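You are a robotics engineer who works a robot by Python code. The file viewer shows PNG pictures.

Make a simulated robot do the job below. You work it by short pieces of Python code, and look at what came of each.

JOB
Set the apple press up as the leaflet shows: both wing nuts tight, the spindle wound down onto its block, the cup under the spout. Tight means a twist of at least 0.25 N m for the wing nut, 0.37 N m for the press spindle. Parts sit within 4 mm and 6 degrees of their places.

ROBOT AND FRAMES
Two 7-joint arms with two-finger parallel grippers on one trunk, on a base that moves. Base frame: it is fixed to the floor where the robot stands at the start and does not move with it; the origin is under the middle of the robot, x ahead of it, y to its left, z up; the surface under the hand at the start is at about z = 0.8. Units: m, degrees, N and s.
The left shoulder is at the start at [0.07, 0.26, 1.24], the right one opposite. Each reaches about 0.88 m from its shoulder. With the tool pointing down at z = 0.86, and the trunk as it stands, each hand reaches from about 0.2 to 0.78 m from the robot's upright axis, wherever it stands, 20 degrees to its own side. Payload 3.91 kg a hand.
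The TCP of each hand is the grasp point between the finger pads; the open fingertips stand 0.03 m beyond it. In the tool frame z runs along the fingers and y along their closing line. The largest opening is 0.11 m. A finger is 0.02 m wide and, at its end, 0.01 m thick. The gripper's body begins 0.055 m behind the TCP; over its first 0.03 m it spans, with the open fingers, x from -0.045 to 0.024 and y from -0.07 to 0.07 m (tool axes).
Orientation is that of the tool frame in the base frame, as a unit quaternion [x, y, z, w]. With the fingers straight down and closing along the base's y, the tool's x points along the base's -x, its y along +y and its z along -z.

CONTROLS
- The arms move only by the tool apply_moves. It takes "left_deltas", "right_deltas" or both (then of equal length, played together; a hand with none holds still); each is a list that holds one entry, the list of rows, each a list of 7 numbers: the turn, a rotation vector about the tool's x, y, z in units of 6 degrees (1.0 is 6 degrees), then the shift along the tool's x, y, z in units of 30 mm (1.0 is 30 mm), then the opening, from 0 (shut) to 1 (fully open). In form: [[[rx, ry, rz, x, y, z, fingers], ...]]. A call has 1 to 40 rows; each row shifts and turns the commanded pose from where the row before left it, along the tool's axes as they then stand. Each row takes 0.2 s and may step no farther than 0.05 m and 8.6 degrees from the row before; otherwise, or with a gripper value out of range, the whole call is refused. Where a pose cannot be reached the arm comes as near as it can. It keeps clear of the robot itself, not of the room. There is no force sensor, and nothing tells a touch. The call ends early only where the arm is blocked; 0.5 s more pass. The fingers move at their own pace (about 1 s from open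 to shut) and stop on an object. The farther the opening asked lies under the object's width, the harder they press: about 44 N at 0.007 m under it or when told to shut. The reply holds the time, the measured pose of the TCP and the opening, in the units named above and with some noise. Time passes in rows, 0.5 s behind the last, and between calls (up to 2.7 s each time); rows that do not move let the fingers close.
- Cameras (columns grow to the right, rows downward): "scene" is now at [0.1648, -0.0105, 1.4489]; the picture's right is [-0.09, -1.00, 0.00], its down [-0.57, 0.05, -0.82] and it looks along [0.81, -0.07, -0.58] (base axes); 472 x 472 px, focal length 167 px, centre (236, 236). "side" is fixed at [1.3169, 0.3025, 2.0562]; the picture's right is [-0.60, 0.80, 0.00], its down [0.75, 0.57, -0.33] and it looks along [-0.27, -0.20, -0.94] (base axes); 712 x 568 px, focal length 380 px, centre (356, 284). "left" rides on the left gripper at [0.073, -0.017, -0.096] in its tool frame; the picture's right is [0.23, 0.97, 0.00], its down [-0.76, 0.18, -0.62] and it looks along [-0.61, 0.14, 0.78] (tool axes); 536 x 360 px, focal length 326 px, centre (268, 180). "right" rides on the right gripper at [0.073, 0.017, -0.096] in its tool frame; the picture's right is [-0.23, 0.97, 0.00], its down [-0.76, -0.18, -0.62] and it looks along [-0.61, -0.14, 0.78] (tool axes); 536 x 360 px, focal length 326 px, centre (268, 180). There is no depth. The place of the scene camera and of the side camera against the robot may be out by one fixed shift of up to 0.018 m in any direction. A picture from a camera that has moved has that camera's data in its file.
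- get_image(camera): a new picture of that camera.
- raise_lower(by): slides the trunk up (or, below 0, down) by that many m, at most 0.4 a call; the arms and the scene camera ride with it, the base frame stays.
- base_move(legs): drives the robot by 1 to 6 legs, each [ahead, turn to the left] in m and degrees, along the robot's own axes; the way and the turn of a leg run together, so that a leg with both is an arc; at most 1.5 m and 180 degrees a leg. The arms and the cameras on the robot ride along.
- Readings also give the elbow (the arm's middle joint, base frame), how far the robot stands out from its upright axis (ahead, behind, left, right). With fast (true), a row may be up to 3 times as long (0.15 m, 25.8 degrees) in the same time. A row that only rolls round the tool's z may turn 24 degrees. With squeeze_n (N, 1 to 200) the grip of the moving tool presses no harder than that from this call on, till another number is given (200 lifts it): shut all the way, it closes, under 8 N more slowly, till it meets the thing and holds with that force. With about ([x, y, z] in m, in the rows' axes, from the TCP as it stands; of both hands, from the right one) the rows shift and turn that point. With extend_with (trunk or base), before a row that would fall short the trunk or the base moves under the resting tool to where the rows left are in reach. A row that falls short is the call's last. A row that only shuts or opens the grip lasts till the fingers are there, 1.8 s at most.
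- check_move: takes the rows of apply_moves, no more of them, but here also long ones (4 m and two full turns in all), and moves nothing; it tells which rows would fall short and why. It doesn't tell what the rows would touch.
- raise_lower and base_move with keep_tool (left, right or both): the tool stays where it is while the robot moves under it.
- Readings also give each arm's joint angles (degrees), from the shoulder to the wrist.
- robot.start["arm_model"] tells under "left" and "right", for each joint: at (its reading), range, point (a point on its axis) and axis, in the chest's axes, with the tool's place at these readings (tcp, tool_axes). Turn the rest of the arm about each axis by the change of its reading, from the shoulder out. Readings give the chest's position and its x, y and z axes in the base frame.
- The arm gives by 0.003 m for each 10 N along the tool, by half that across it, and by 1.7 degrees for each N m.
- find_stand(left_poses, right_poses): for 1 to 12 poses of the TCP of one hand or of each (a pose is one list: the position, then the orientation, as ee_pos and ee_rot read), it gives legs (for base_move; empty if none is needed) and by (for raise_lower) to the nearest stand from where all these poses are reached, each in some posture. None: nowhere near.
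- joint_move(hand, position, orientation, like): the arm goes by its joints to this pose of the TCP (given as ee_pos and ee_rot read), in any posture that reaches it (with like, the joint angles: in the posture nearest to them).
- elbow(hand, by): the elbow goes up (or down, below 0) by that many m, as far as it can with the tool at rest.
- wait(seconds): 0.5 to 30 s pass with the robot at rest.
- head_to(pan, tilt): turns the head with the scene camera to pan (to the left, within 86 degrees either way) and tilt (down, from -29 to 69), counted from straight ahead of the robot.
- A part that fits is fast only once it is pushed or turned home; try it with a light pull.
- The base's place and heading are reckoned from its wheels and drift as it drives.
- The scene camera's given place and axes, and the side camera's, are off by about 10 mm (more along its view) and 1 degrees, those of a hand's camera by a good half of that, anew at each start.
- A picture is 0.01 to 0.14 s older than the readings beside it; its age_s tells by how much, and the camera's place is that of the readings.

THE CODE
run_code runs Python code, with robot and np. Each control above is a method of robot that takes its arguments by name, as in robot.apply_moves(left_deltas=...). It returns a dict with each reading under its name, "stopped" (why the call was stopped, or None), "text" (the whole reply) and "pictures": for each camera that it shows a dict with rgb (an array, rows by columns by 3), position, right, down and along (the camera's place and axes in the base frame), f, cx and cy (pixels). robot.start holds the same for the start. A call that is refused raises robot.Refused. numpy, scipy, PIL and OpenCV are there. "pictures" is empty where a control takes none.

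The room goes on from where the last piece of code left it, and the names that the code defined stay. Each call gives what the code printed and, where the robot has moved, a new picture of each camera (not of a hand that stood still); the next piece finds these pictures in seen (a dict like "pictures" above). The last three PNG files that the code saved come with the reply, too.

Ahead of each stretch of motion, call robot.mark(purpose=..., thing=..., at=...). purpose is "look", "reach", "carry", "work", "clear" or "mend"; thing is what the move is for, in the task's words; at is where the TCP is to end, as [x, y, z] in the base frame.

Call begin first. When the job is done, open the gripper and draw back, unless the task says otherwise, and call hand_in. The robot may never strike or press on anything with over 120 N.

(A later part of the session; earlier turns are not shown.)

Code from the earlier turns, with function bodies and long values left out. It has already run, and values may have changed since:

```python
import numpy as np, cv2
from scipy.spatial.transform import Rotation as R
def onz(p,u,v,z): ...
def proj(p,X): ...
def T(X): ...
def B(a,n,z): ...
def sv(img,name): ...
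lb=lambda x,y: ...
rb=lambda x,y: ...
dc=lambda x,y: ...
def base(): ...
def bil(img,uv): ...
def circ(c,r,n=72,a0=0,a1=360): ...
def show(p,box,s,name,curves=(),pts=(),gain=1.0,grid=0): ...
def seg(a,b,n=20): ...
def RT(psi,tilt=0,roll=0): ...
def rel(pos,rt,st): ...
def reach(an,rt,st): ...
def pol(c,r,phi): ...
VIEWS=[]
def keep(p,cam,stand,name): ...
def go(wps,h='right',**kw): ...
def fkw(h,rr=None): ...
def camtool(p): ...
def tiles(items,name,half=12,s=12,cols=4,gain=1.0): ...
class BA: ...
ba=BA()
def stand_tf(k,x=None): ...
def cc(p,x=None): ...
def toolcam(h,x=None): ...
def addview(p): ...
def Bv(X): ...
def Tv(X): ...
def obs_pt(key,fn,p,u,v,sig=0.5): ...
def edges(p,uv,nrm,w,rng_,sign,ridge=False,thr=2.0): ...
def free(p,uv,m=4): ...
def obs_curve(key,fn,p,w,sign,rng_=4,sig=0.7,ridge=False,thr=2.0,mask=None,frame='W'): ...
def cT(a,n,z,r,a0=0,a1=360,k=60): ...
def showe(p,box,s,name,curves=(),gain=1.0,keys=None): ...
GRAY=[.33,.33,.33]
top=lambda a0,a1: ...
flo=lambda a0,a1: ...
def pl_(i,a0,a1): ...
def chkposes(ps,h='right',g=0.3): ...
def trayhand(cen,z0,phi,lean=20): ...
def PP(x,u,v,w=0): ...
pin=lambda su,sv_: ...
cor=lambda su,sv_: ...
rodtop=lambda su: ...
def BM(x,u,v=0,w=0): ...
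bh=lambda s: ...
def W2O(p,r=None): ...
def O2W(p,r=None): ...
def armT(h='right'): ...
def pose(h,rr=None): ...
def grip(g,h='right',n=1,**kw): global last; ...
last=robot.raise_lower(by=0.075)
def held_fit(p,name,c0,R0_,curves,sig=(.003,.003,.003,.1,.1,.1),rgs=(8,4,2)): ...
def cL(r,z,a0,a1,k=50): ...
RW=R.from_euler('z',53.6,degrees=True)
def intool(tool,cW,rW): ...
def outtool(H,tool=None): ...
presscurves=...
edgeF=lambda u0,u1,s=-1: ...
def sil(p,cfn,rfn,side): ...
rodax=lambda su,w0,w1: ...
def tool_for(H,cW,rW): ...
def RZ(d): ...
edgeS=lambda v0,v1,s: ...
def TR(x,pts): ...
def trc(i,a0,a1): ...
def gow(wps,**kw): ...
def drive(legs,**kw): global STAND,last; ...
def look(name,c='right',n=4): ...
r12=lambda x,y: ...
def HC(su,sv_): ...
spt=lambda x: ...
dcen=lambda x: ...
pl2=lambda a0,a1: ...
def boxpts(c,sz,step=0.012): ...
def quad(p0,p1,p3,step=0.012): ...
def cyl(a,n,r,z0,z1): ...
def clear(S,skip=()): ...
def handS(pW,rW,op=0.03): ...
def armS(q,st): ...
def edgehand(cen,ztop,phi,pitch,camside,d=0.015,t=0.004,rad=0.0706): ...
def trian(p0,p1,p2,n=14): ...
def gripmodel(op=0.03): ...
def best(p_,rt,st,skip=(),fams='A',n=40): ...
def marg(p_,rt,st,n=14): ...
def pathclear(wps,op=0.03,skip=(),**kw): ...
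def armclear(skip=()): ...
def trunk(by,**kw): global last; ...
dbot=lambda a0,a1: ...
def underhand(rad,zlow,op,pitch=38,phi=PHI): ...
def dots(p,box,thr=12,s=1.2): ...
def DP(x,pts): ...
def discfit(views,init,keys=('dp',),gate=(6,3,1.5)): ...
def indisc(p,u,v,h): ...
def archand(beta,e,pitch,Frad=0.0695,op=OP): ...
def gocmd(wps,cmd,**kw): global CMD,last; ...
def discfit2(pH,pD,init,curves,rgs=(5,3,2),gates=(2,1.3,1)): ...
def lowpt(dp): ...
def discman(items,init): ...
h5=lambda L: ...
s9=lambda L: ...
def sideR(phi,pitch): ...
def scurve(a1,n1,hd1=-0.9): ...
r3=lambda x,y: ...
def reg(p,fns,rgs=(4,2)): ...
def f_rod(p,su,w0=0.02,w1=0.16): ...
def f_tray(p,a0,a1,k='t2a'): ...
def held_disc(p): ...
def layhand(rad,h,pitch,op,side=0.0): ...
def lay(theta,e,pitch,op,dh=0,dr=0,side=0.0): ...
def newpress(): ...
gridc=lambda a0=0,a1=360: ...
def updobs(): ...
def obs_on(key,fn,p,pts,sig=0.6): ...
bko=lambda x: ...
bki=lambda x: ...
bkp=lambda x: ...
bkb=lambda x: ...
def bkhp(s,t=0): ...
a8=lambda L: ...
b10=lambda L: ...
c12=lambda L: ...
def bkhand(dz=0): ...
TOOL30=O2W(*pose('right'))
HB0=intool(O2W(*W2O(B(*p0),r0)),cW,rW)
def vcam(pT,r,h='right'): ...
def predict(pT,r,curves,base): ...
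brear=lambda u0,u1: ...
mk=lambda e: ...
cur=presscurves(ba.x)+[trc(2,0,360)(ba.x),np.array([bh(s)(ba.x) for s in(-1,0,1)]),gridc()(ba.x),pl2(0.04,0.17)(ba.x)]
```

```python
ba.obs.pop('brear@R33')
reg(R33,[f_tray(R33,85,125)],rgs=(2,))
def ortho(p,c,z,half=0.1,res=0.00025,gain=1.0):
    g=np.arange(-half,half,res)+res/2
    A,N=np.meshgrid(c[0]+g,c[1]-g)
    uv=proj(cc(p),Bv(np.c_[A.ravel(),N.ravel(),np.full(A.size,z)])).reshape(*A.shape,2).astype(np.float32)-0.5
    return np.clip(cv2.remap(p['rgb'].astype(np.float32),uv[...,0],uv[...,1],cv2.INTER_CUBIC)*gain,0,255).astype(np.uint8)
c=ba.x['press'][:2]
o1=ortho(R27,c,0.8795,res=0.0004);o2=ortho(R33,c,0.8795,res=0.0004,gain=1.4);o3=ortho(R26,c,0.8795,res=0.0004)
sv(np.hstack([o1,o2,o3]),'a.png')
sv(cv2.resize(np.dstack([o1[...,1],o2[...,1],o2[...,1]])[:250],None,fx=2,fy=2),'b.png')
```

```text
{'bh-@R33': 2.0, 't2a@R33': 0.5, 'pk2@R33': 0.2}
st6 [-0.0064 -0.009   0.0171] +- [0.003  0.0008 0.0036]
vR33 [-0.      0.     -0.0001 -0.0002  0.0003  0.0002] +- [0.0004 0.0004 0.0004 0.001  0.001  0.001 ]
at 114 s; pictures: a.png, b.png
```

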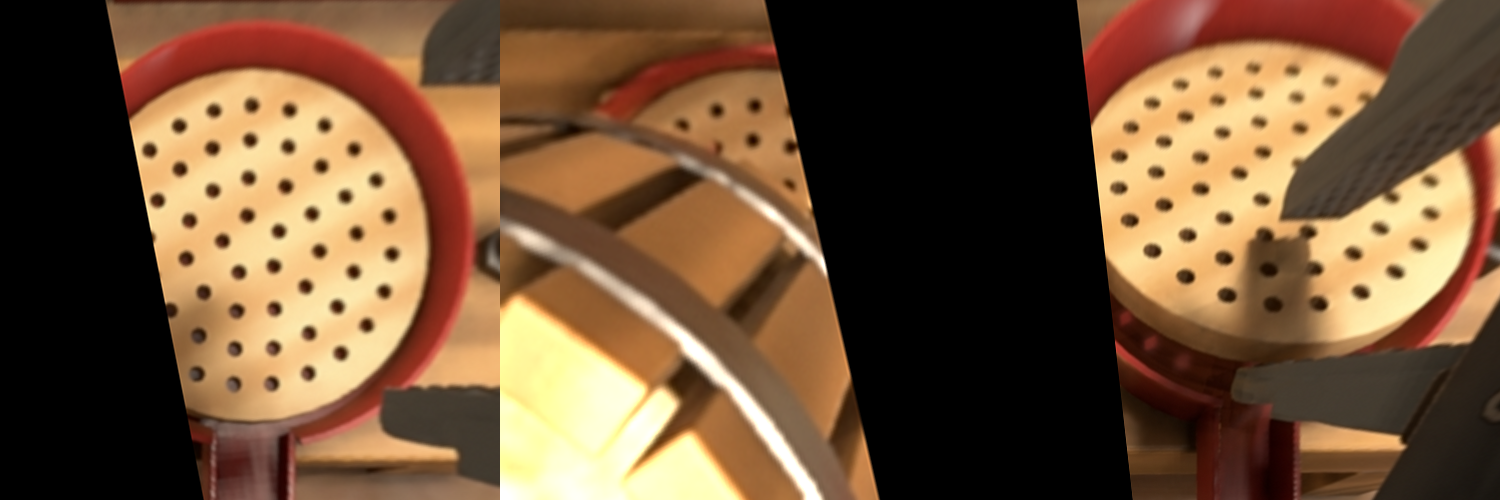

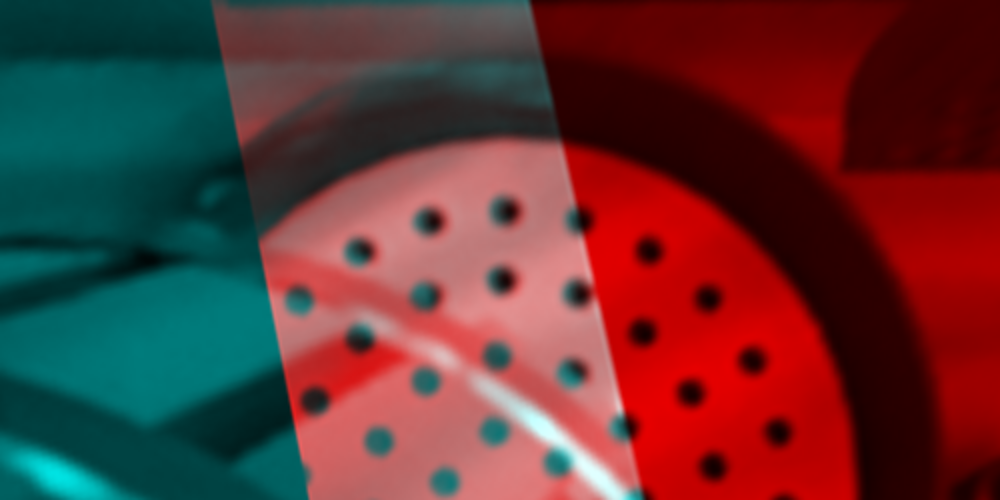

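```python
def blob(p,u,v,r=4,sign=-1,w=GRAY):
    for _ in range(3):
        g=np.arange(-r,r+.01,0.25);U,V=np.meshgrid(u+g,v+g);I=bil(p['rgb'],np.stack([U,V],-1))@np.array(w,float)*sign
        m=(U-u)**2+(V-v)**2<=r*r;lo,hi=np.percentile(I[m],30),I[m].max();W=np.clip(I-(lo+hi)/2+ (hi-lo)*0.15,0,None)*m
        u,v=(U*W).sum()/W.sum(),(V*W).sum()/W.sum()
    return u,v
GH=[]
for (i,j) in[(251,105),(214,110),(179,126),(250,140)]:
    X=np.array([c[0]-0.1+i*0.0004,c[1]+0.1-j*0.0004,0.8795]);u,v=blob(R27,*proj(cc(R27),Bv(X[None]))[0],r=6);X=T(onz(cc(R27),u,v,0.8795));GH.append(X)
    u,v=blob(R33,*proj(cc(R33),Bv(X[None]))[0],r=3.5);obs_pt(f'gh{len(GH)}',lambda x,X=X:X,R33,u,v,0.4)
reg(R33,[f_tray(R33,85,120)],rgs=(2,));print(T(O2W(pose('right')[0])))
b=ba.x['bk']
HB30=intool(camtool(cc(R30)) if False else TOOL30,B(b[0],b[1],b[2]),RW*R.from_rotvec([0,0,b[6]]))
print(HB30[0],HB0[0])
for k in('bko','bki'): print([kk for kk in ba.obs if kk.startswith(k)])
def bcurves(): return [(cL(b[4],0,60,175,70),GRAY,0),(cL(b[3],0,60,175,70),GRAY,0),(cL(b[4],0,-110,30,70),GRAY,0)]
# optical flow between the picture on the table and the hanging one
g0=cv2.cvtColor(R30['rgb'],cv2.COLOR_RGB2GRAY);g1=cv2.cvtColor(R31['rgb'],cv2.COLOR_RGB2GRAY)
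pts=np.float32([[55,28],[58,52],[108,56],[103,33],[122,40],[122,60],[167,76],[175,80],[207,107],[220,114],[238,143],[15,228],[55,254],[80,265],[100,150],[60,130],[160,180]])
for nm,pp in(('R31',R31),('R33',R33)):
    g1=cv2.cvtColor(pp['rgb'],cv2.COLOR_RGB2GRAY)
    hp=lambda g:np.clip((g.astype(float)-cv2.GaussianBlur(g.astype(float),(0,0),6))*2+128,0,255).astype(np.uint8)
    q,st,er=cv2.calcOpticalFlowPyrLK(hp(g0),hp(g1),pts,None,winSize=(15,15),maxLevel=1);print(nm,np.round(q-pts,1).tolist())
```

```text
{'bh-@R33': 1.1, 't2a@R33': 0.5, 'pk2@R33': 0.2, 'gh1@R33': 0.3, 'gh2@R33': 0.0, 'gh3@R33': 0.6, 'gh4@R33': 0.3}
st6 [-0.0082 -0.0091  0.018 ] +- [0.0021 0.0008 0.0029]
vR33 [-0.      0.0001 -0.0001 -0.0002  0.0003  0.0002] +- [0.0004 0.0004 0.0004 0.001  0.001  0.001 ]
[0.2575 0.3138 1.2351]
[ 0.0009 -0.0651  0.0086] [ 0.     -0.0646  0.0094]
['bko@R28', 'bko@D1', 'bko@R12']
['bki@R28']
R31 [[0.4000000059604645, -0.4000000059604645], [0.30000001192092896, -0.4000000059604645], [-0.10000000149011612, -0.4000000059604645], [-0.0, -0.20000000298023224], [-0.0, -0.20000000298023224], [0.10000000149011612, -0.20000000298023224], [-0.0, -0.20000000298023224], [-0.10000000149011612, -0.20000000298023224], [-0.0, -0.0], [-0.20000000298023224, -0.10000000149011612], [-0.0, -0.0], [0.0, -0.5], [-1.100000023841858, -2.299999952316284], [0.8999999761581421, -1.2000000476837158], [0.6000000238418579, -0.5], [0.6000000238418579, -0.800000011920929], [0.20000000298023224, -0.5]]
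R33 [[0.8999999761581421, -0.800000011920929], [1.0, -2.0999999046325684], [0.800000011920929, -1.899999976158142], [0.699999988079071, -9.100000381469727], [0.699999988079071, 0.10000000149011612], [-2.700000047683716, -3.9000000953674316], [1.2000000476837158, -2.5], [-3.5999999046325684, -10.399999618530273], [4.400000095367432, -3.700000047683716], [0.699999988079071, 0.8999999761581421], [-0.6000000238418579, 2.799999952316284], [12.600000381469727, -5.5], [1.2999999523162842, -1.7999999523162842], [0.800000011920929, -1.600000023841858], [0.5, -1.2999999523162842], [0.6000000238418579, -1.7000000476837158], [0.0, -1.100000023841858]]
at 114 s; pictures: none, as the robot has not moved
```

```python
HB=((HB30[0]+HB0[0])/2,HB0[1])
def bktarget(dz):
    cT_=PP(ba.x,0.0006,0.0009,0.0115+0.1093+dz);pW,rW=tool_for(HB,B(*cT_),RW*R.from_euler('z',90-np.degrees(ba.x['press'][2]),degrees=True));return tuple(T(pW)),rW
pa,ra=bktarget(0.19);pb,rb=bktarget(0.012);print(pa,pb,np.degrees((ra*RT(179).inv()).as_rotvec()))
robot.mark(purpose='carry',thing='basket',at=[float(v) for v in W2O(B(*bktarget(0)[0]))])
wps=[(pa,ra,0),(pb,rb,0,0.03)];print(pathclear(wps))
gow(wps,v=0.03,rnd=0.02);CMD=W2O(B(*pb),rb)
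look('R34');look('D34','side')
cur=presscurves(ba.x)+[trc(2,0,360)(ba.x),np.array([bh(s)(ba.x) for s in(-1,0,1)]),gridc()(ba.x),pl2(0.04,0.17)(ba.x)]
showe(R34,(180,0,536,240),3,'a.png',cur,gain=1.4)
print(outtool(HB))
```

```text
(np.float64(0.2465110390448293), np.float64(0.31279666321641225), np.float64(1.1878314795791418)) (np.float64(0.2465110390448293), np.float64(0.31279666321641225), np.float64(1.0098314795791419)) [0.     0.     0.0142]
[(0.057, 'rods'), (0.113, 'board'), (0.179, 'plum'), (0.181, 'table')]
right 10 rows; err mm [-0.8 -2.3  0.7] deg [ 0.09 -0.14 -0.21]
t 117.1 stopped None base [0.0902, -0.1883, 52.1] chest 1.3201
  left T [ 0.6263 -0.6729  1.2281] [-0.039, 0.975, 0.068, 0.21] open 0.1099 q [-33.8, 129.7, 37.6, 119.3, -46.8, 13.2, 108.1]
  right T [0.2404 0.3251 1.0115] [0.901, 0.433, 0.001, 0.0] open 0.0116 q [28.7, 117.5, -78.5, 112.1, -38.9, 7.0, -88.2]
(array([0.246 , 0.2487, 1.0015]), array([-0.1673, -0.0748, 88.8075]))
at 117 s; pictures: scene, right, side, a.png
```

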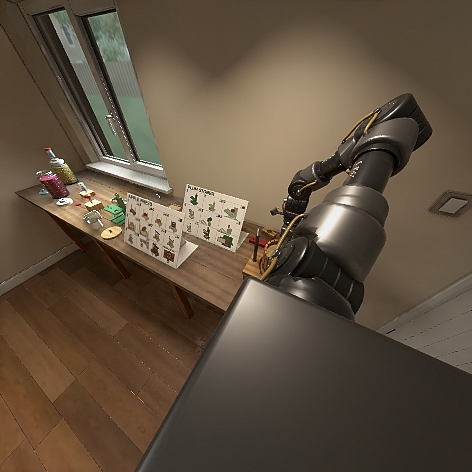

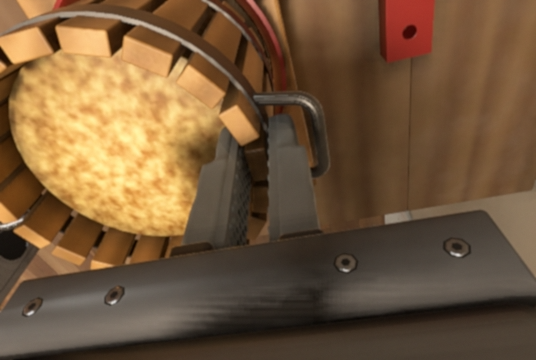

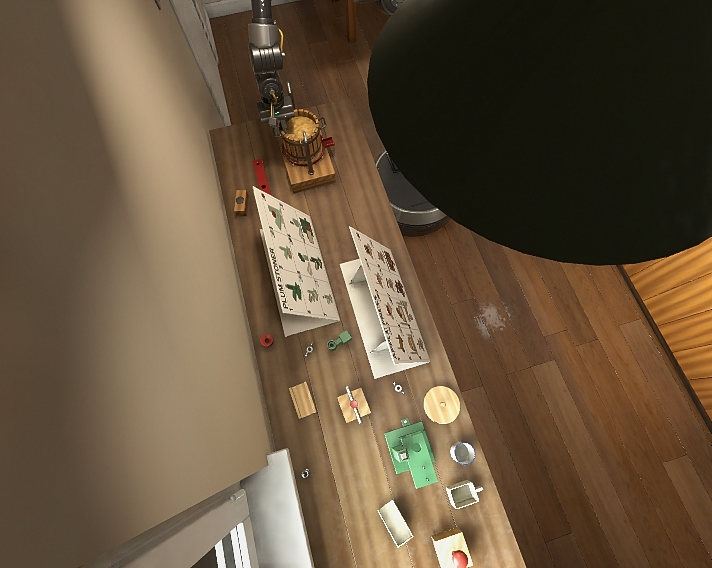

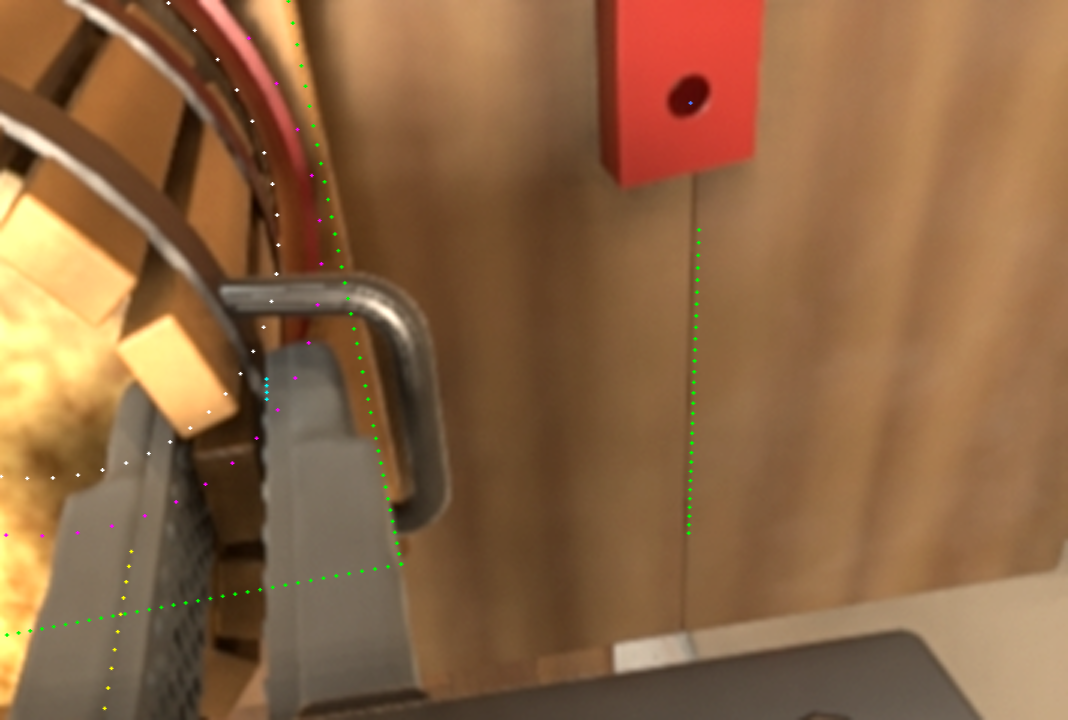

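```python
u,v=blob(R34,409.7,31.7,r=10,w=[1,0,0]);print(u,v)
obs_pt('bh-',bh(-1),R34,u,v,0.5)
ba.add('beam',ba.x['beam'].copy(),[.002,.002,.005,.001])
for k in list(ba.obs):
    if k.startswith('bh') and k.split('@')[1] not in('R33','R34'): print('pop',k);ba.obs.pop(k)
for rg in(3,2):
    obs_curve('t2a',trc(2,55,100),R34,[1,-2,0],0,rg,mask=lambda e:e[:,1]<86);obs_curve('pk2',pl2(0.03,0.18),R34,GRAY,1,rg,ridge=True,thr=0.5)
    ks=[k for k in ba.obs if k.endswith(('@R33','@R34'))]
    ba.solve(['st6','vR33','vR34','beam'],ks)
ba.p('st6','vR33','vR34','beam')
cur=presscurves(ba.x)+[trc(2,0,360)(ba.x),np.array([bh(s)(ba.x) for s in(-1,0,1)]),gridc()(ba.x),pl2(0.04,0.17)(ba.x)]
showe(R34,(200,0,440,130),4,'a.png',cur,gain=1.4)
print(outtool(HB),outtool(HB,camtool(cc(R34))) )
last=robot.get_image(camera='right') if False else last
print(T(O2W(np.array(last['right_ee_pos']))),T(O2W(fkw('right',last)[0])),T(O2W(camtool(R34)[0])),T(O2W(CMD[0])))
```

```text
409.63803164897143 32.149752676335815
pop bh-@R1
pop bh0@R1
pop bh+@R1
pop bh-@R0
pop bh+@R2
pop bh-@D1
pop bh0@D1
pop bh+@R11
pop bh0@R24
pop bh+@R24
pop bh-@R27
pop bh0@R27
rms {'bh-@R33': 0.7, 't2a@R33': 0.5, 'pk2@R33': 0.2, 'gh1@R33': 0.5, 'gh2@R33': 0.2, 'gh3@R33': 0.5, 'gh4@R33': 0.6, 'bh-@R34': 0.2, 't2a@R34': 0.6, 'pk2@R34': 0.5}
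rms {'bh-@R33': 0.7, 't2a@R33': 0.5, 'pk2@R33': 0.2, 'gh1@R33': 0.5, 'gh2@R33': 0.2, 'gh3@R33': 0.5, 'gh4@R33': 0.6, 'bh-@R34': 0.2, 't2a@R34': 0.6, 'pk2@R34': 0.5}
st6 [-0.0131 -0.0082  0.024 ] +- [0.0013 0.0005 0.0019]
vR33 [-0.     -0.0003 -0.0001  0.0007 -0.0004  0.0003] +- [0.0003 0.0004 0.0004 0.0009 0.0008 0.001 ]
vR34 [ 0.      0.0004 -0.0002 -0.0004  0.001   0.    ] +- [0.0003 0.0004 0.0004 0.001  0.0009 0.001 ]
beam [0.3292 0.4359 0.0221 0.8225] +- [0.0007 0.0007 0.0048 0.001 ]
(array([0.2449, 0.2486, 1.0015]), array([-0.1672, -0.0754, 89.1552])) (array([0.2496, 0.2534, 1.0085]), array([ 0.2814,  0.1061, 89.0439]))
[0.2436 0.3133 1.0115] [0.2434 0.3135 1.01  ] [0.2429 0.313  1.0094] [0.2458 0.3127 1.0098]
at 117 s; pictures: a.png
```

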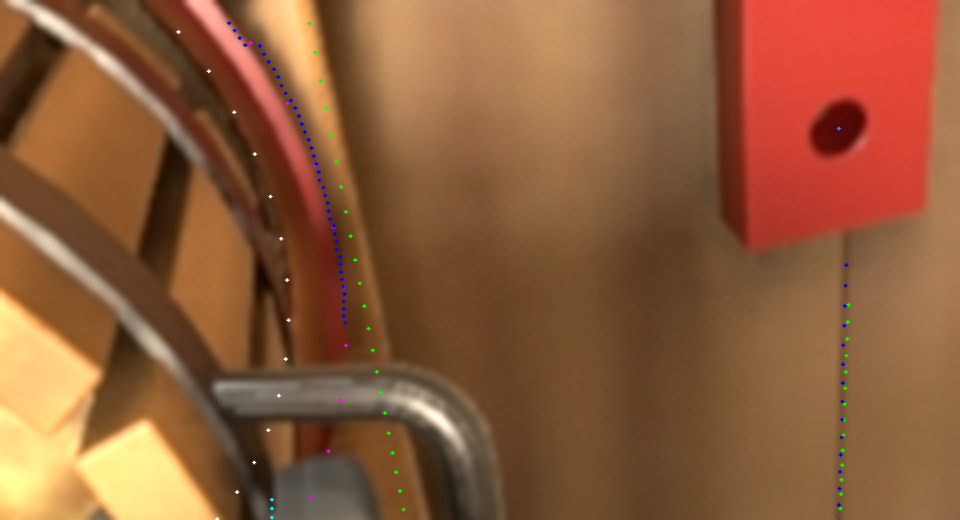

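```python
pa,ra=bktarget(0.005);pb,rb=bktarget(-0.0005)
gow([(pa,ra,0),(pb,rb,0)],v=0.005,rnd=0.002)
look('R35');print(outtool(HB),outtool(HB,O2W(*camtool(R35))))
cur=presscurves(ba.x)+[trc(2,0,360)(ba.x),np.array([bh(s)(ba.x) for s in(-1,0,1)]),gridc()(ba.x),pl2(0.04,0.17)(ba.x)]
showe(R35,(200,0,440,130),4,'a.png',cur,gain=1.4)
g1=cv2.cvtColor(R35['rgb'],cv2.COLOR_RGB2GRAY);g0=cv2.cvtColor(R34['rgb'],cv2.COLOR_RGB2GRAY)
q,st,er=cv2.calcOpticalFlowPyrLK(hp(g0),hp(g1),pts,None,winSize=(15,15),maxLevel=1);print(np.round((q-pts).astype(float),1).tolist())
```

```text
right 5 rows; err mm [-1.1 -0.6  1.1] deg [0.08 0.35 0.19]
t 118.3 stopped None base [0.0902, -0.1883, 52.1] chest 1.3202
  left T [ 0.6263 -0.6731  1.2282] [-0.039, 0.975, 0.068, 0.209] open 0.1099 q [-33.8, 129.7, 37.6, 119.3, -46.8, 13.2, 108.1]
  right T [0.2416 0.3237 0.999 ] [0.901, 0.434, -0.002, -0.002] open 0.0116 q [28.3, 115.7, -78.9, 111.1, -38.6, 6.5, -88.1]
(array([0.2467, 0.2473, 0.9898]), array([ 0.3703, -0.1287, 89.2004])) (array([0.2465, 0.2457, 0.9896]), array([ 0.424 , -0.0793, 89.2161]))
[[-0.1, 0.2], [-0.2, 0.3], [-0.1, 0.2], [-0.1, 0.2], [-0.1, 0.1], [0.0, 0.2], [-0.1, 0.1], [-0.1, 0.1], [-0.0, 0.0], [-0.0, -0.0], [0.0, 0.0], [0.1, 0.6], [0.1, 0.6], [0.2, 0.1], [-0.1, 0.3], [-0.1, 0.4], [0.1, 0.3]]
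at 118 s; pictures: scene, right, side, a.png
```

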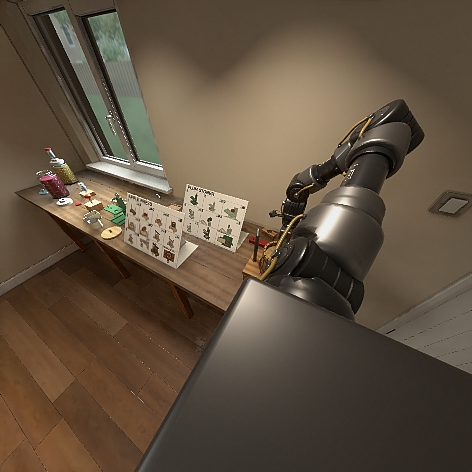

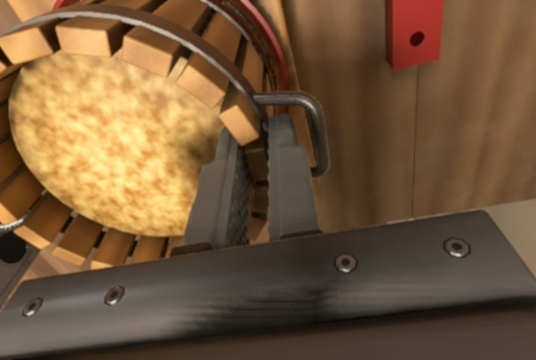

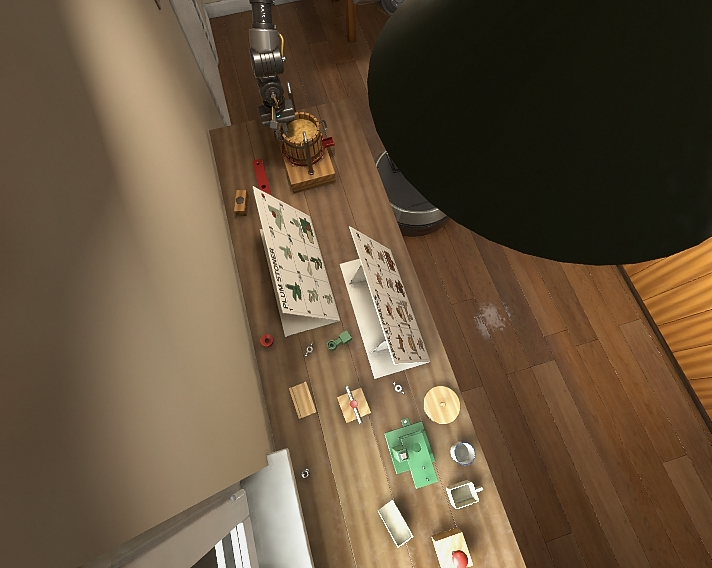

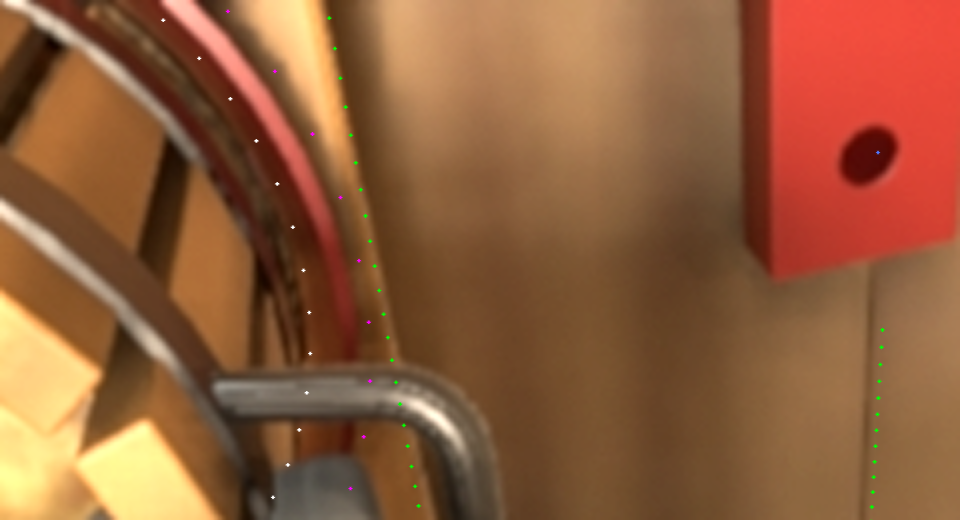

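```python
for ch in(1.32,1.22):
  for nr in(-0.40,-0.46,-0.52):
    out=[]
    for xr in(0.2,0.28,0.36):
        out.append((xr,[round(float(marg(B(1.266,0.076,z),RT(90),(1.266-xr,nr,-0.9,ch),n=8)[0])) for z in(0.845,1.15)]))
    print(ch,nr,out,'press',[[round(float(marg(B(0.2475,0.247,z),RT(90),(0.2475-xr,nr,-0.9,ch),n=8)[0])) for z in(1.01,1.15)] for xr in(0.15,0.28)])
```

```text
1.32 -0.4 [(0.2, [21, -1]), (0.28, [-1, 4]), (0.36, [-1, 17])] press [[27, 16], [29, 21]]
1.32 -0.46 [(0.2, [28, 5]), (0.28, [31, 14]), (0.36, [24, 23])] press [[33, 20], [35, 19]]
1.32 -0.52 [(0.2, [37, 16]), (0.28, [24, 23]), (0.36, [26, 23])] press [[36, 22], [37, 24]]
1.22 -0.4 [(0.2, [6, -1]), (0.28, [11, 8]), (0.36, [7, 16])] press [[21, 8], [27, 11]]
1.22 -0.46 [(0.2, [15, 9]), (0.28, [23, 13]), (0.36, [13, 16])] press [[21, 12], [29, 16]]
1.22 -0.52 [(0.2, [26, 6]), (0.28, [25, 10]), (0.36, [12, 10])] press [[24, 13], [28, 13]]
at 118 s; pictures: none, as the robot has not moved
```

```python
x,y,h=last['robot x, y, heading'];s0=T(O2W([x,y,0]));print(s0)
pn=T(O2W(pose('right')[0]));rn=O2W(*pose('right'))[1]
pe=(s0[0]+0.27,s0[1]+0.62,1.15)
robot.mark(purpose='clear',thing='basket',at=[float(v) for v in W2O(B(*pe))])
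grip(0.2)
wps=[((pn[0],pn[1],1.13),rn,0.2,0.03),(pe,RT(90),0.36)];print(pathclear(wps))
gow(wps,v=0.04,w=8,rnd=0.025)
look('R36');look('D36','side')
bkP=lambda r,dz:PP(ba.x,*cL(r,0.0115+dz,0,360,120).T)
cur=presscurves(ba.x)+[trc(2,0,360)(ba.x),bkP(0.0689,0.1093),bkP(0.0604,0.1093)]
showe(R36,(0,0,536,300),2,'a.png',cur)
```

```text
[ 0.0893 -0.3592  0.    ]
opening 0.0218 stopped None T [0.2453 0.3128 0.9962]
[(0.033, 'rods'), (0.112, 'board'), (0.18, 'plum'), (0.18, 'table')]
right 17 rows; err mm [ 0.3  0.2 -0.8] deg [-0.01  0.29  0.15]
t 123.8 stopped None base [0.0902, -0.1884, 52.1] chest 1.3205
  left T [ 0.6259 -0.6725  1.2279] [-0.04, 0.974, 0.069, 0.21] open 0.1099 q [-33.8, 129.7, 37.6, 119.3, -46.8, 13.2, 108.1]
  right T [0.3584 0.2757 1.1493] [0.947, -0.322, -0.002, 0.001] open 0.0397 q [16.6, 120.3, -33.7, 115.8, -64.3, 20.1, 16.9]
at 124 s; pictures: scene, right, side, a.png
```

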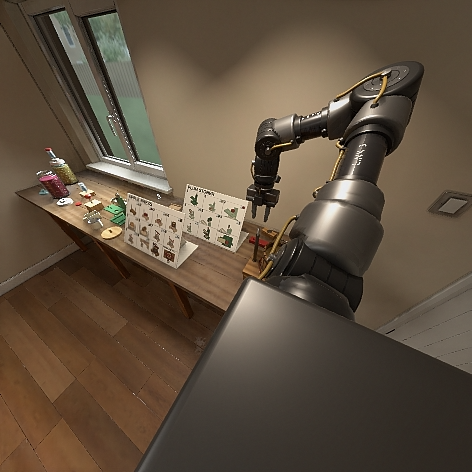

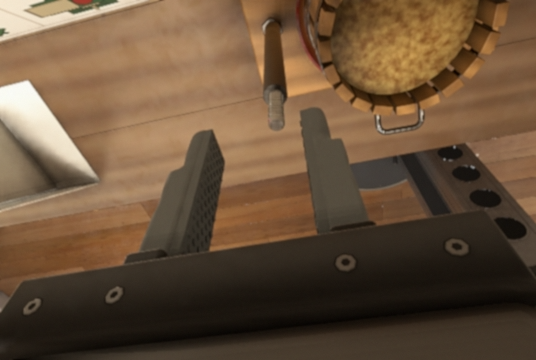

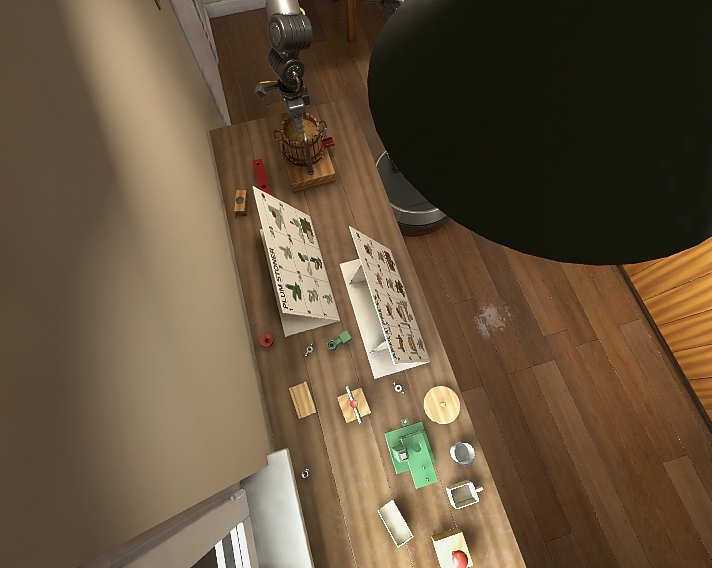

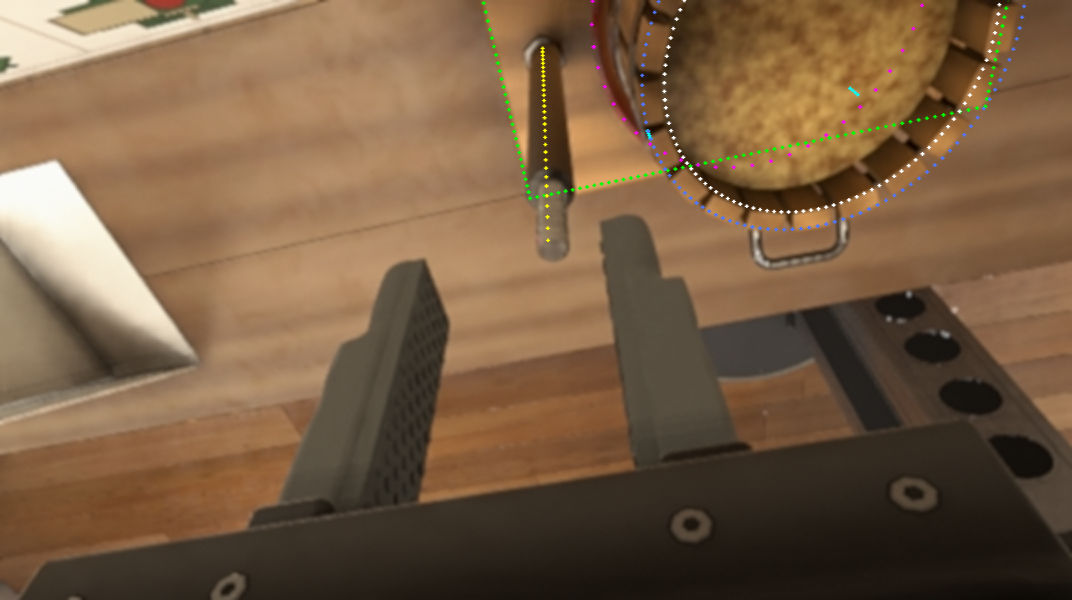

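```python
ba.add('bk2',[0,0,0.1208,0.0],[.004,.004,.002,.05])
bk2=lambda r,a0,a1,dz=0:(lambda x:PP(x,*(cL(r,x['bk2'][2]+dz,a0,a1,70)+[*x['bk2'][:2],0]).T))
for rg in(3,2):
    f_rod(R36,1,0.02,0.13)(rg);obs_curve('t2a',trc(2,-40,5),R36,[1,-2,0],0,rg)
    obs_curve('pk0',pl_(0,0.40,0.56),R36,GRAY,1,rg,ridge=True,thr=0.5)
    obs_curve('bk2o',bk2(0.0689,-165,-55),R36,[1,0,-0.8],0,rg);obs_curve('bk2i',bk2(0.0604,-170,-10),R36,GRAY,0,rg)
    ks=[k for k in ba.obs if k.endswith(('@R33','@R34','@R36'))]
    ba.solve(['st6','vR33','vR34','vR36','bk2'],ks)
ba.p('st6','vR36','bk2')
showe(R36,(230,0,536,150),4,'a.png',[bk2(0.0689,0,360)(ba.x),bk2(0.0604,0,360)(ba.x),rodax(1,0,0.2154)(ba.x)],gain=1.5)
```

```text
none pk0@R36
rms {'bh-@R33': 0.6, 't2a@R33': 0.5, 'pk2@R33': 0.2, 'gh1@R33': 0.4, 'gh2@R33': 0.1, 'gh3@R33': 0.6, 'gh4@R33': 0.5, 'bh-@R34': 0.2, 't2a@R34': 0.7, 'pk2@R34': 0.5, 'rod1-1@R36': 0.3, 'rod11@R36': 0.3, 't2a@R36': 0.8, 'bk2o@R36': 0.4, 'bk2i@R36': 0.2}
rms {'bh-@R33': 0.6, 't2a@R33': 0.5, 'pk2@R33': 0.2, 'gh1@R33': 0.4, 'gh2@R33': 0.1, 'gh3@R33': 0.6, 'gh4@R33': 0.4, 'bh-@R34': 0.3, 't2a@R34': 0.7, 'pk2@R34': 0.5, 'rod1-1@R36': 0.2, 'rod11@R36': 0.2, 't2a@R36': 0.8, 'bk2o@R36': 0.2, 'bk2i@R36': 0.3, 'pk0@R36': 1.7}
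st6 [-0.0117 -0.0077  0.0227] +- [0.0011 0.0004 0.0016]
vR36 [-0.0005 -0.0008 -0.0003  0.0023 -0.0009 -0.0006] +- [0.0003 0.0004 0.0004 0.0009 0.0009 0.001 ]
bk2 [0.0022 0.0014 0.1197 0.    ] +- [0.0005 0.0009 0.0013 0.05  ]
at 124 s; pictures: a.png
```

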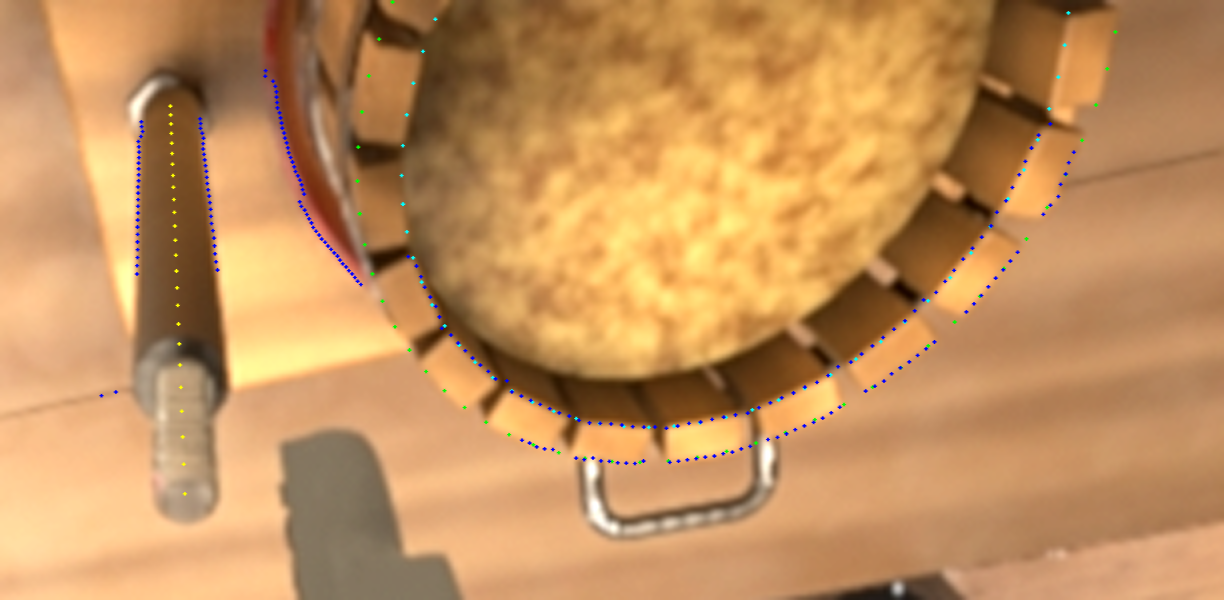

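```python
ba.obs.pop('pk0@R36',None)
ws=np.linspace(0.14,0.22,81);uv=proj(cc(R36),Bv(PP(ba.x,0.1083,0,ws)));print('shoulder',ws[np.argmin(np.linalg.norm(uv-[275.2,96.2],axis=1))],'top',ws[np.argmin(np.linalg.norm(uv-[276.3,123],axis=1))])
h1=T(onz(cc(R36),230+590/4,470/4,0.977));h2=T(onz(cc(R36),230+768/4,450/4,0.977));m=(h1+h2)/2-PP(ba.x,*ba.x['bk2'][:2]);print('handle dir',np.degrees(np.arctan2(-m[1],m[0])),h1,h2)
pn=T(O2W(pose('right')[0]));print(pn,s0)
legs=scurve(1.266-0.27,-0.50-0.0);print(legs)
print('hand end',1.266,-0.5+0.62)
```

```text
shoulder 0.179 top 0.215
handle dir 87.4447601625756 [0.2731 0.1753 0.977 ] [0.2329 0.1711 0.977 ]
[0.3601 0.2617 1.1492] [ 0.0893 -0.3592  0.    ]
[[0.4603, 18.5], [0.4603, -19.2]]
hand end 1.266 0.12
at 124 s; pictures: none, as the robot has not moved
```

```python
robot.mark(purpose='reach',thing='round plate',at=[float(v) for v in W2O(B(1.266,0.076,0.845))])
drive(legs)
look('R37');look('D37','side')
print(T(O2W(pose('right')[0])))
showe(R37,(0,0,536,300),2,'a.png',[cT(1.266,0.076,0.811,0.0575,0,360,60),pl_(0,1.0,1.5)(ba.x)])
```

```text
stand 7 at [ 1.0076 -0.4959] heading -1.4 stopped None t 129.4
[1.2643 0.1304 1.1491]
at 129 s; pictures: scene, right, left, side, a.png
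```

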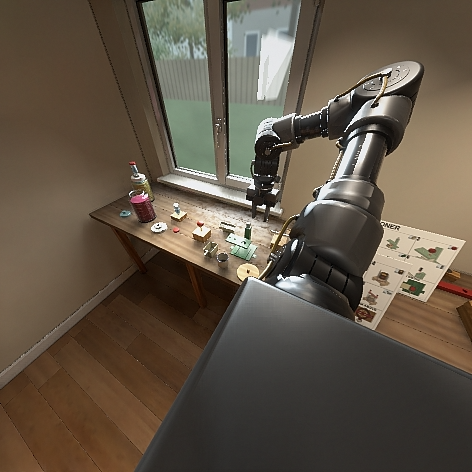

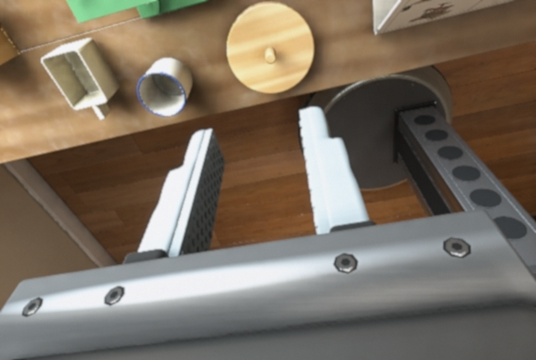

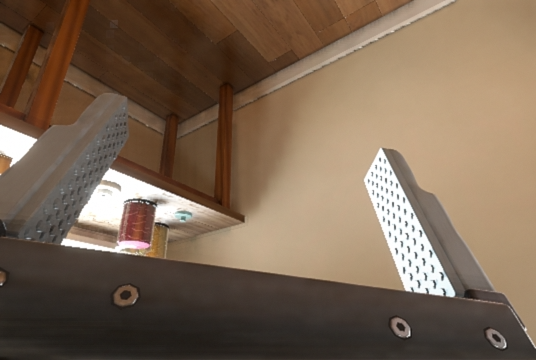

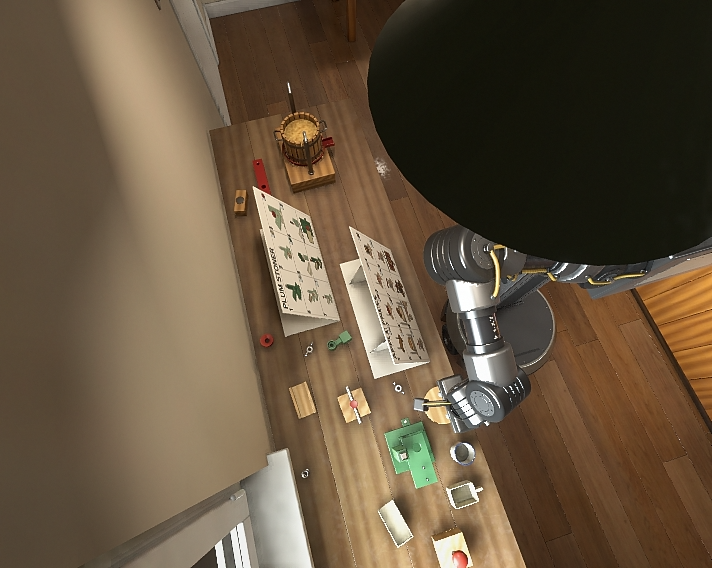

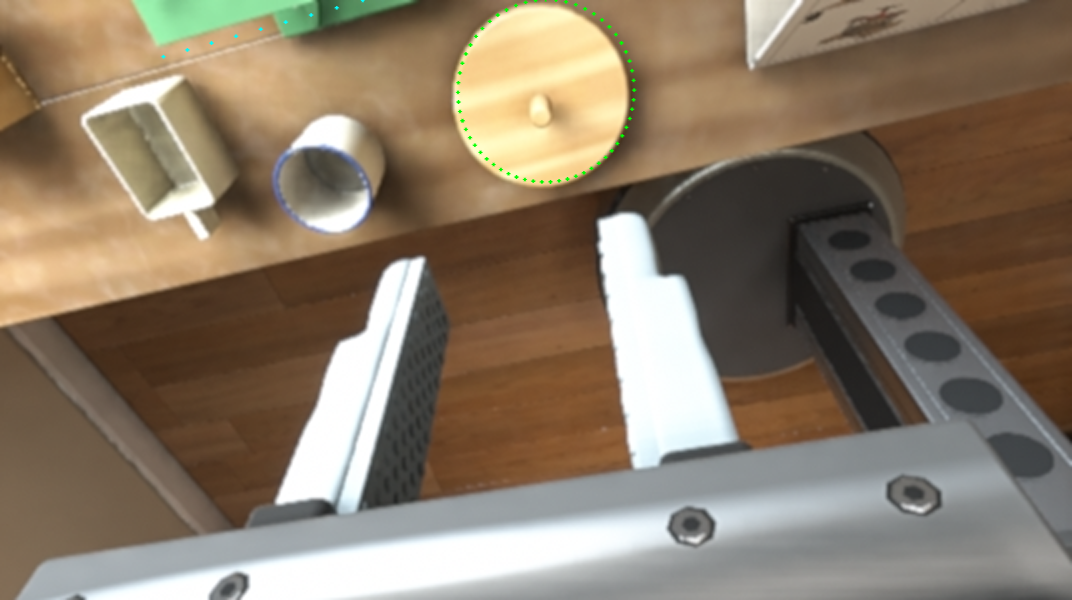

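```python
wps=[((1.269,0.076,0.90),RT(90),0.33)];print(pathclear(wps))
gow(wps,v=0.042)
look('R38')
showe(R38,(100,0,460,240),3,'a.png',[cT(1.269,0.075,0.811,0.0575,0,360,60)])
```

```text
[(0.053, 'stoner'), (0.071, 'table'), (0.087, 'apple'), (0.115, 'wn2')]
right 8 rows; err mm [-2.2 -1.   0.9] deg [-0.19 -0.13 -0.3 ]
t 131.6 stopped None base [0.5423, 0.6211, 50.9] chest 1.321
  left T [ 1.5514 -0.7777  1.2267] [-0.029, 0.975, 0.065, 0.211] open 0.1099 q [-33.8, 129.7, 37.6, 119.3, -46.8, 13.2, 108.1]
  right T [1.2681 0.108  0.9003] [0.946, -0.326, 0.001, 0.001] open 0.0367 q [7.7, 89.5, -43.7, 111.8, -56.3, -13.3, 17.0]
at 132 s; pictures: scene, right, side, a.png
```

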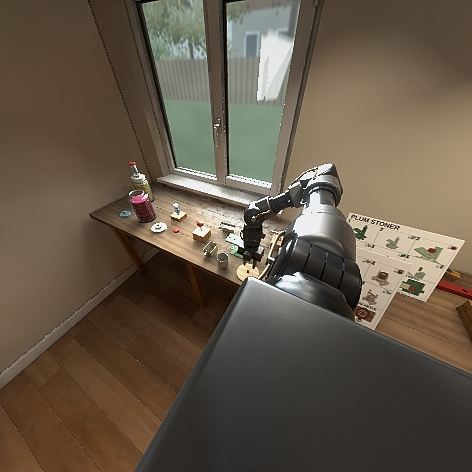

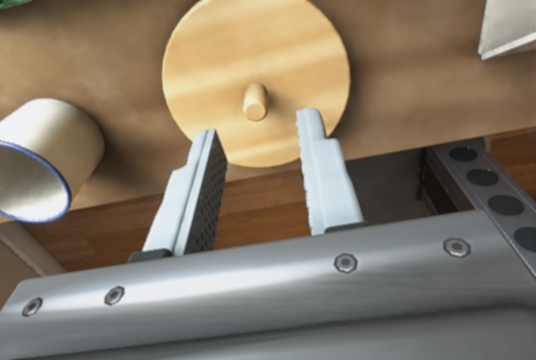

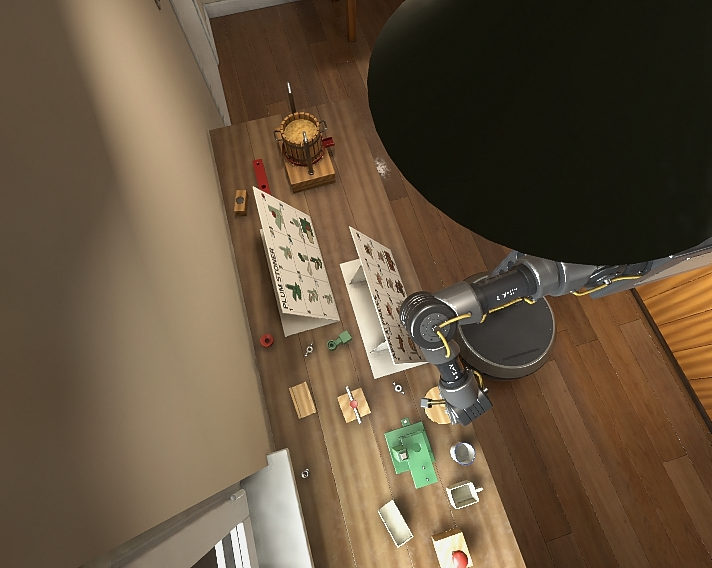

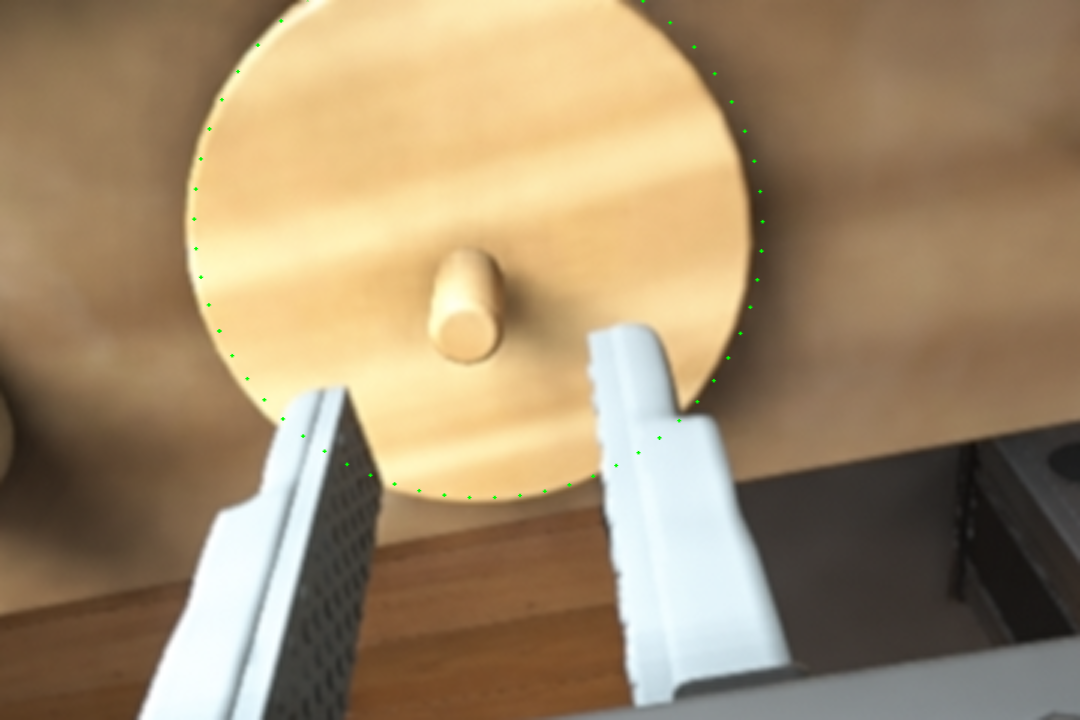

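```python
ba.add('plate',[1.271,0.0745,0.811,0.057,0.835,0.007],[.01,.01,.006,.004,.01,.003])
plt_=lambda a0,a1,bot=False:(lambda x:np.c_[x['plate'][:2]+cL(x['plate'][3],0,a0,a1,60)[:,:2],np.full(60,x['zt'][0] if bot else x['plate'][2])])
pgt=lambda x:np.array([*x['plate'][:2],x['plate'][4]])
pgax=lambda x:seg([*x['plate'][:2],x['plate'][2]+0.004],[*x['plate'][:2],x['plate'][4]-0.003],12)
obs_pt('pgt',pgt,R38,100+466/3,336/3,0.6)
for rg in(4,3,2):
    obs_curve('plt',plt_(-185,5),R38,[1,0,-0.5],0,rg);obs_curve('plt',plt_(-185,5),R37,[1,0,-0.5],0,rg);obs_curve('plb',plt_(40,140,True),R37,[1,0,-0.5],0,rg)
    for sd in(-1,1): obs_curve(f'pg{sd}',sil(R38,pgax,lambda x:x['plate'][5],sd),R38,GRAY,0,min(rg,3),thr=1)
    ks=[k for k in ba.obs if k.endswith(('@R37','@R38'))];ba.solve(['plate','vR37','vR38'],ks,verbose=rg==2)
ba.p('plate')
im1=showe(R38,(140,0,370,180),3,None,[plt_(0,360)(ba.x),pgt(ba.x)[None],cT(*ba.x['plate'][:2],ba.x['plate'][2],ba.x['plate'][5],0,360,20)])
im2=showe(R37,(215,0,330,108),5,None,[plt_(0,360)(ba.x),pgt(ba.x)[None]])
sv(np.hstack([im1,im2]),'a.png')
```

```text
none pg-1@R38
rms {'pgt@R38': 1.3, 'plt@R38': 0.3, 'plt@R37': 0.2, 'plb@R37': 0.3, 'pg1@R38': 0.4, 'pg-1@R38': 1.2}
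plate [1.2713 0.0739 0.8114 0.0573 0.8375 0.0062] +- [0.0004 0.0008 0.0019 0.0005 0.002  0.0001]
at 132 s; pictures: a.png
```

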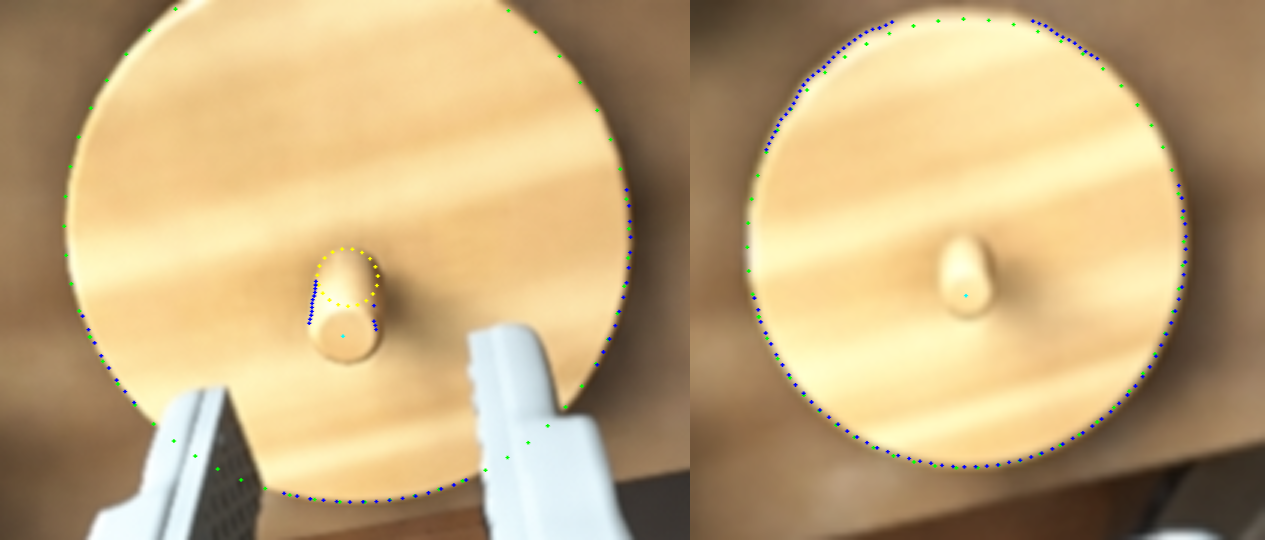

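```python
pl_c=ba.x['plate'];pg=(pl_c[0]-0.0004,pl_c[1],pl_c[2]+0.004+0.03)
gow([(pg,RT(90),0.27)],v=0.02)
grip(0)
look('R39');TOOL39=O2W(*pose('right'))
HP0=intool(TOOL39,B(pl_c[0],pl_c[1],pl_c[2]),RW);print(HP0[0])
im=show(dict(toolcam('right'),rgb=R39['rgb']),(0,0,536,300),2,'a.png',[HP0[0]+HP0[1].apply(cL(pl_c[3],0,0,360,120))])
```

```text
right 5 rows; err mm [1.3 0.7 0.1] deg [0.11 0.17 0.23]
t 133.0 stopped None base [0.5423, 0.6211, 50.9] chest 1.321
  left T [ 1.5516 -0.7774  1.2267] [-0.029, 0.975, 0.065, 0.211] open 0.1099 q [-33.8, 129.7, 37.6, 119.3, -46.8, 13.2, 108.1]
  right T [1.2746 0.1079 0.8452] [0.947, -0.322, -0.002, -0.001] open 0.0298 q [6.7, 82.0, -45.0, 103.6, -54.1, -16.0, 10.4]
opening 0.0126 stopped None T [1.2728 0.0738 0.8455]
[0.0003 0.0015 0.0341]
at 134 s; pictures: scene, right, side, a.png
```

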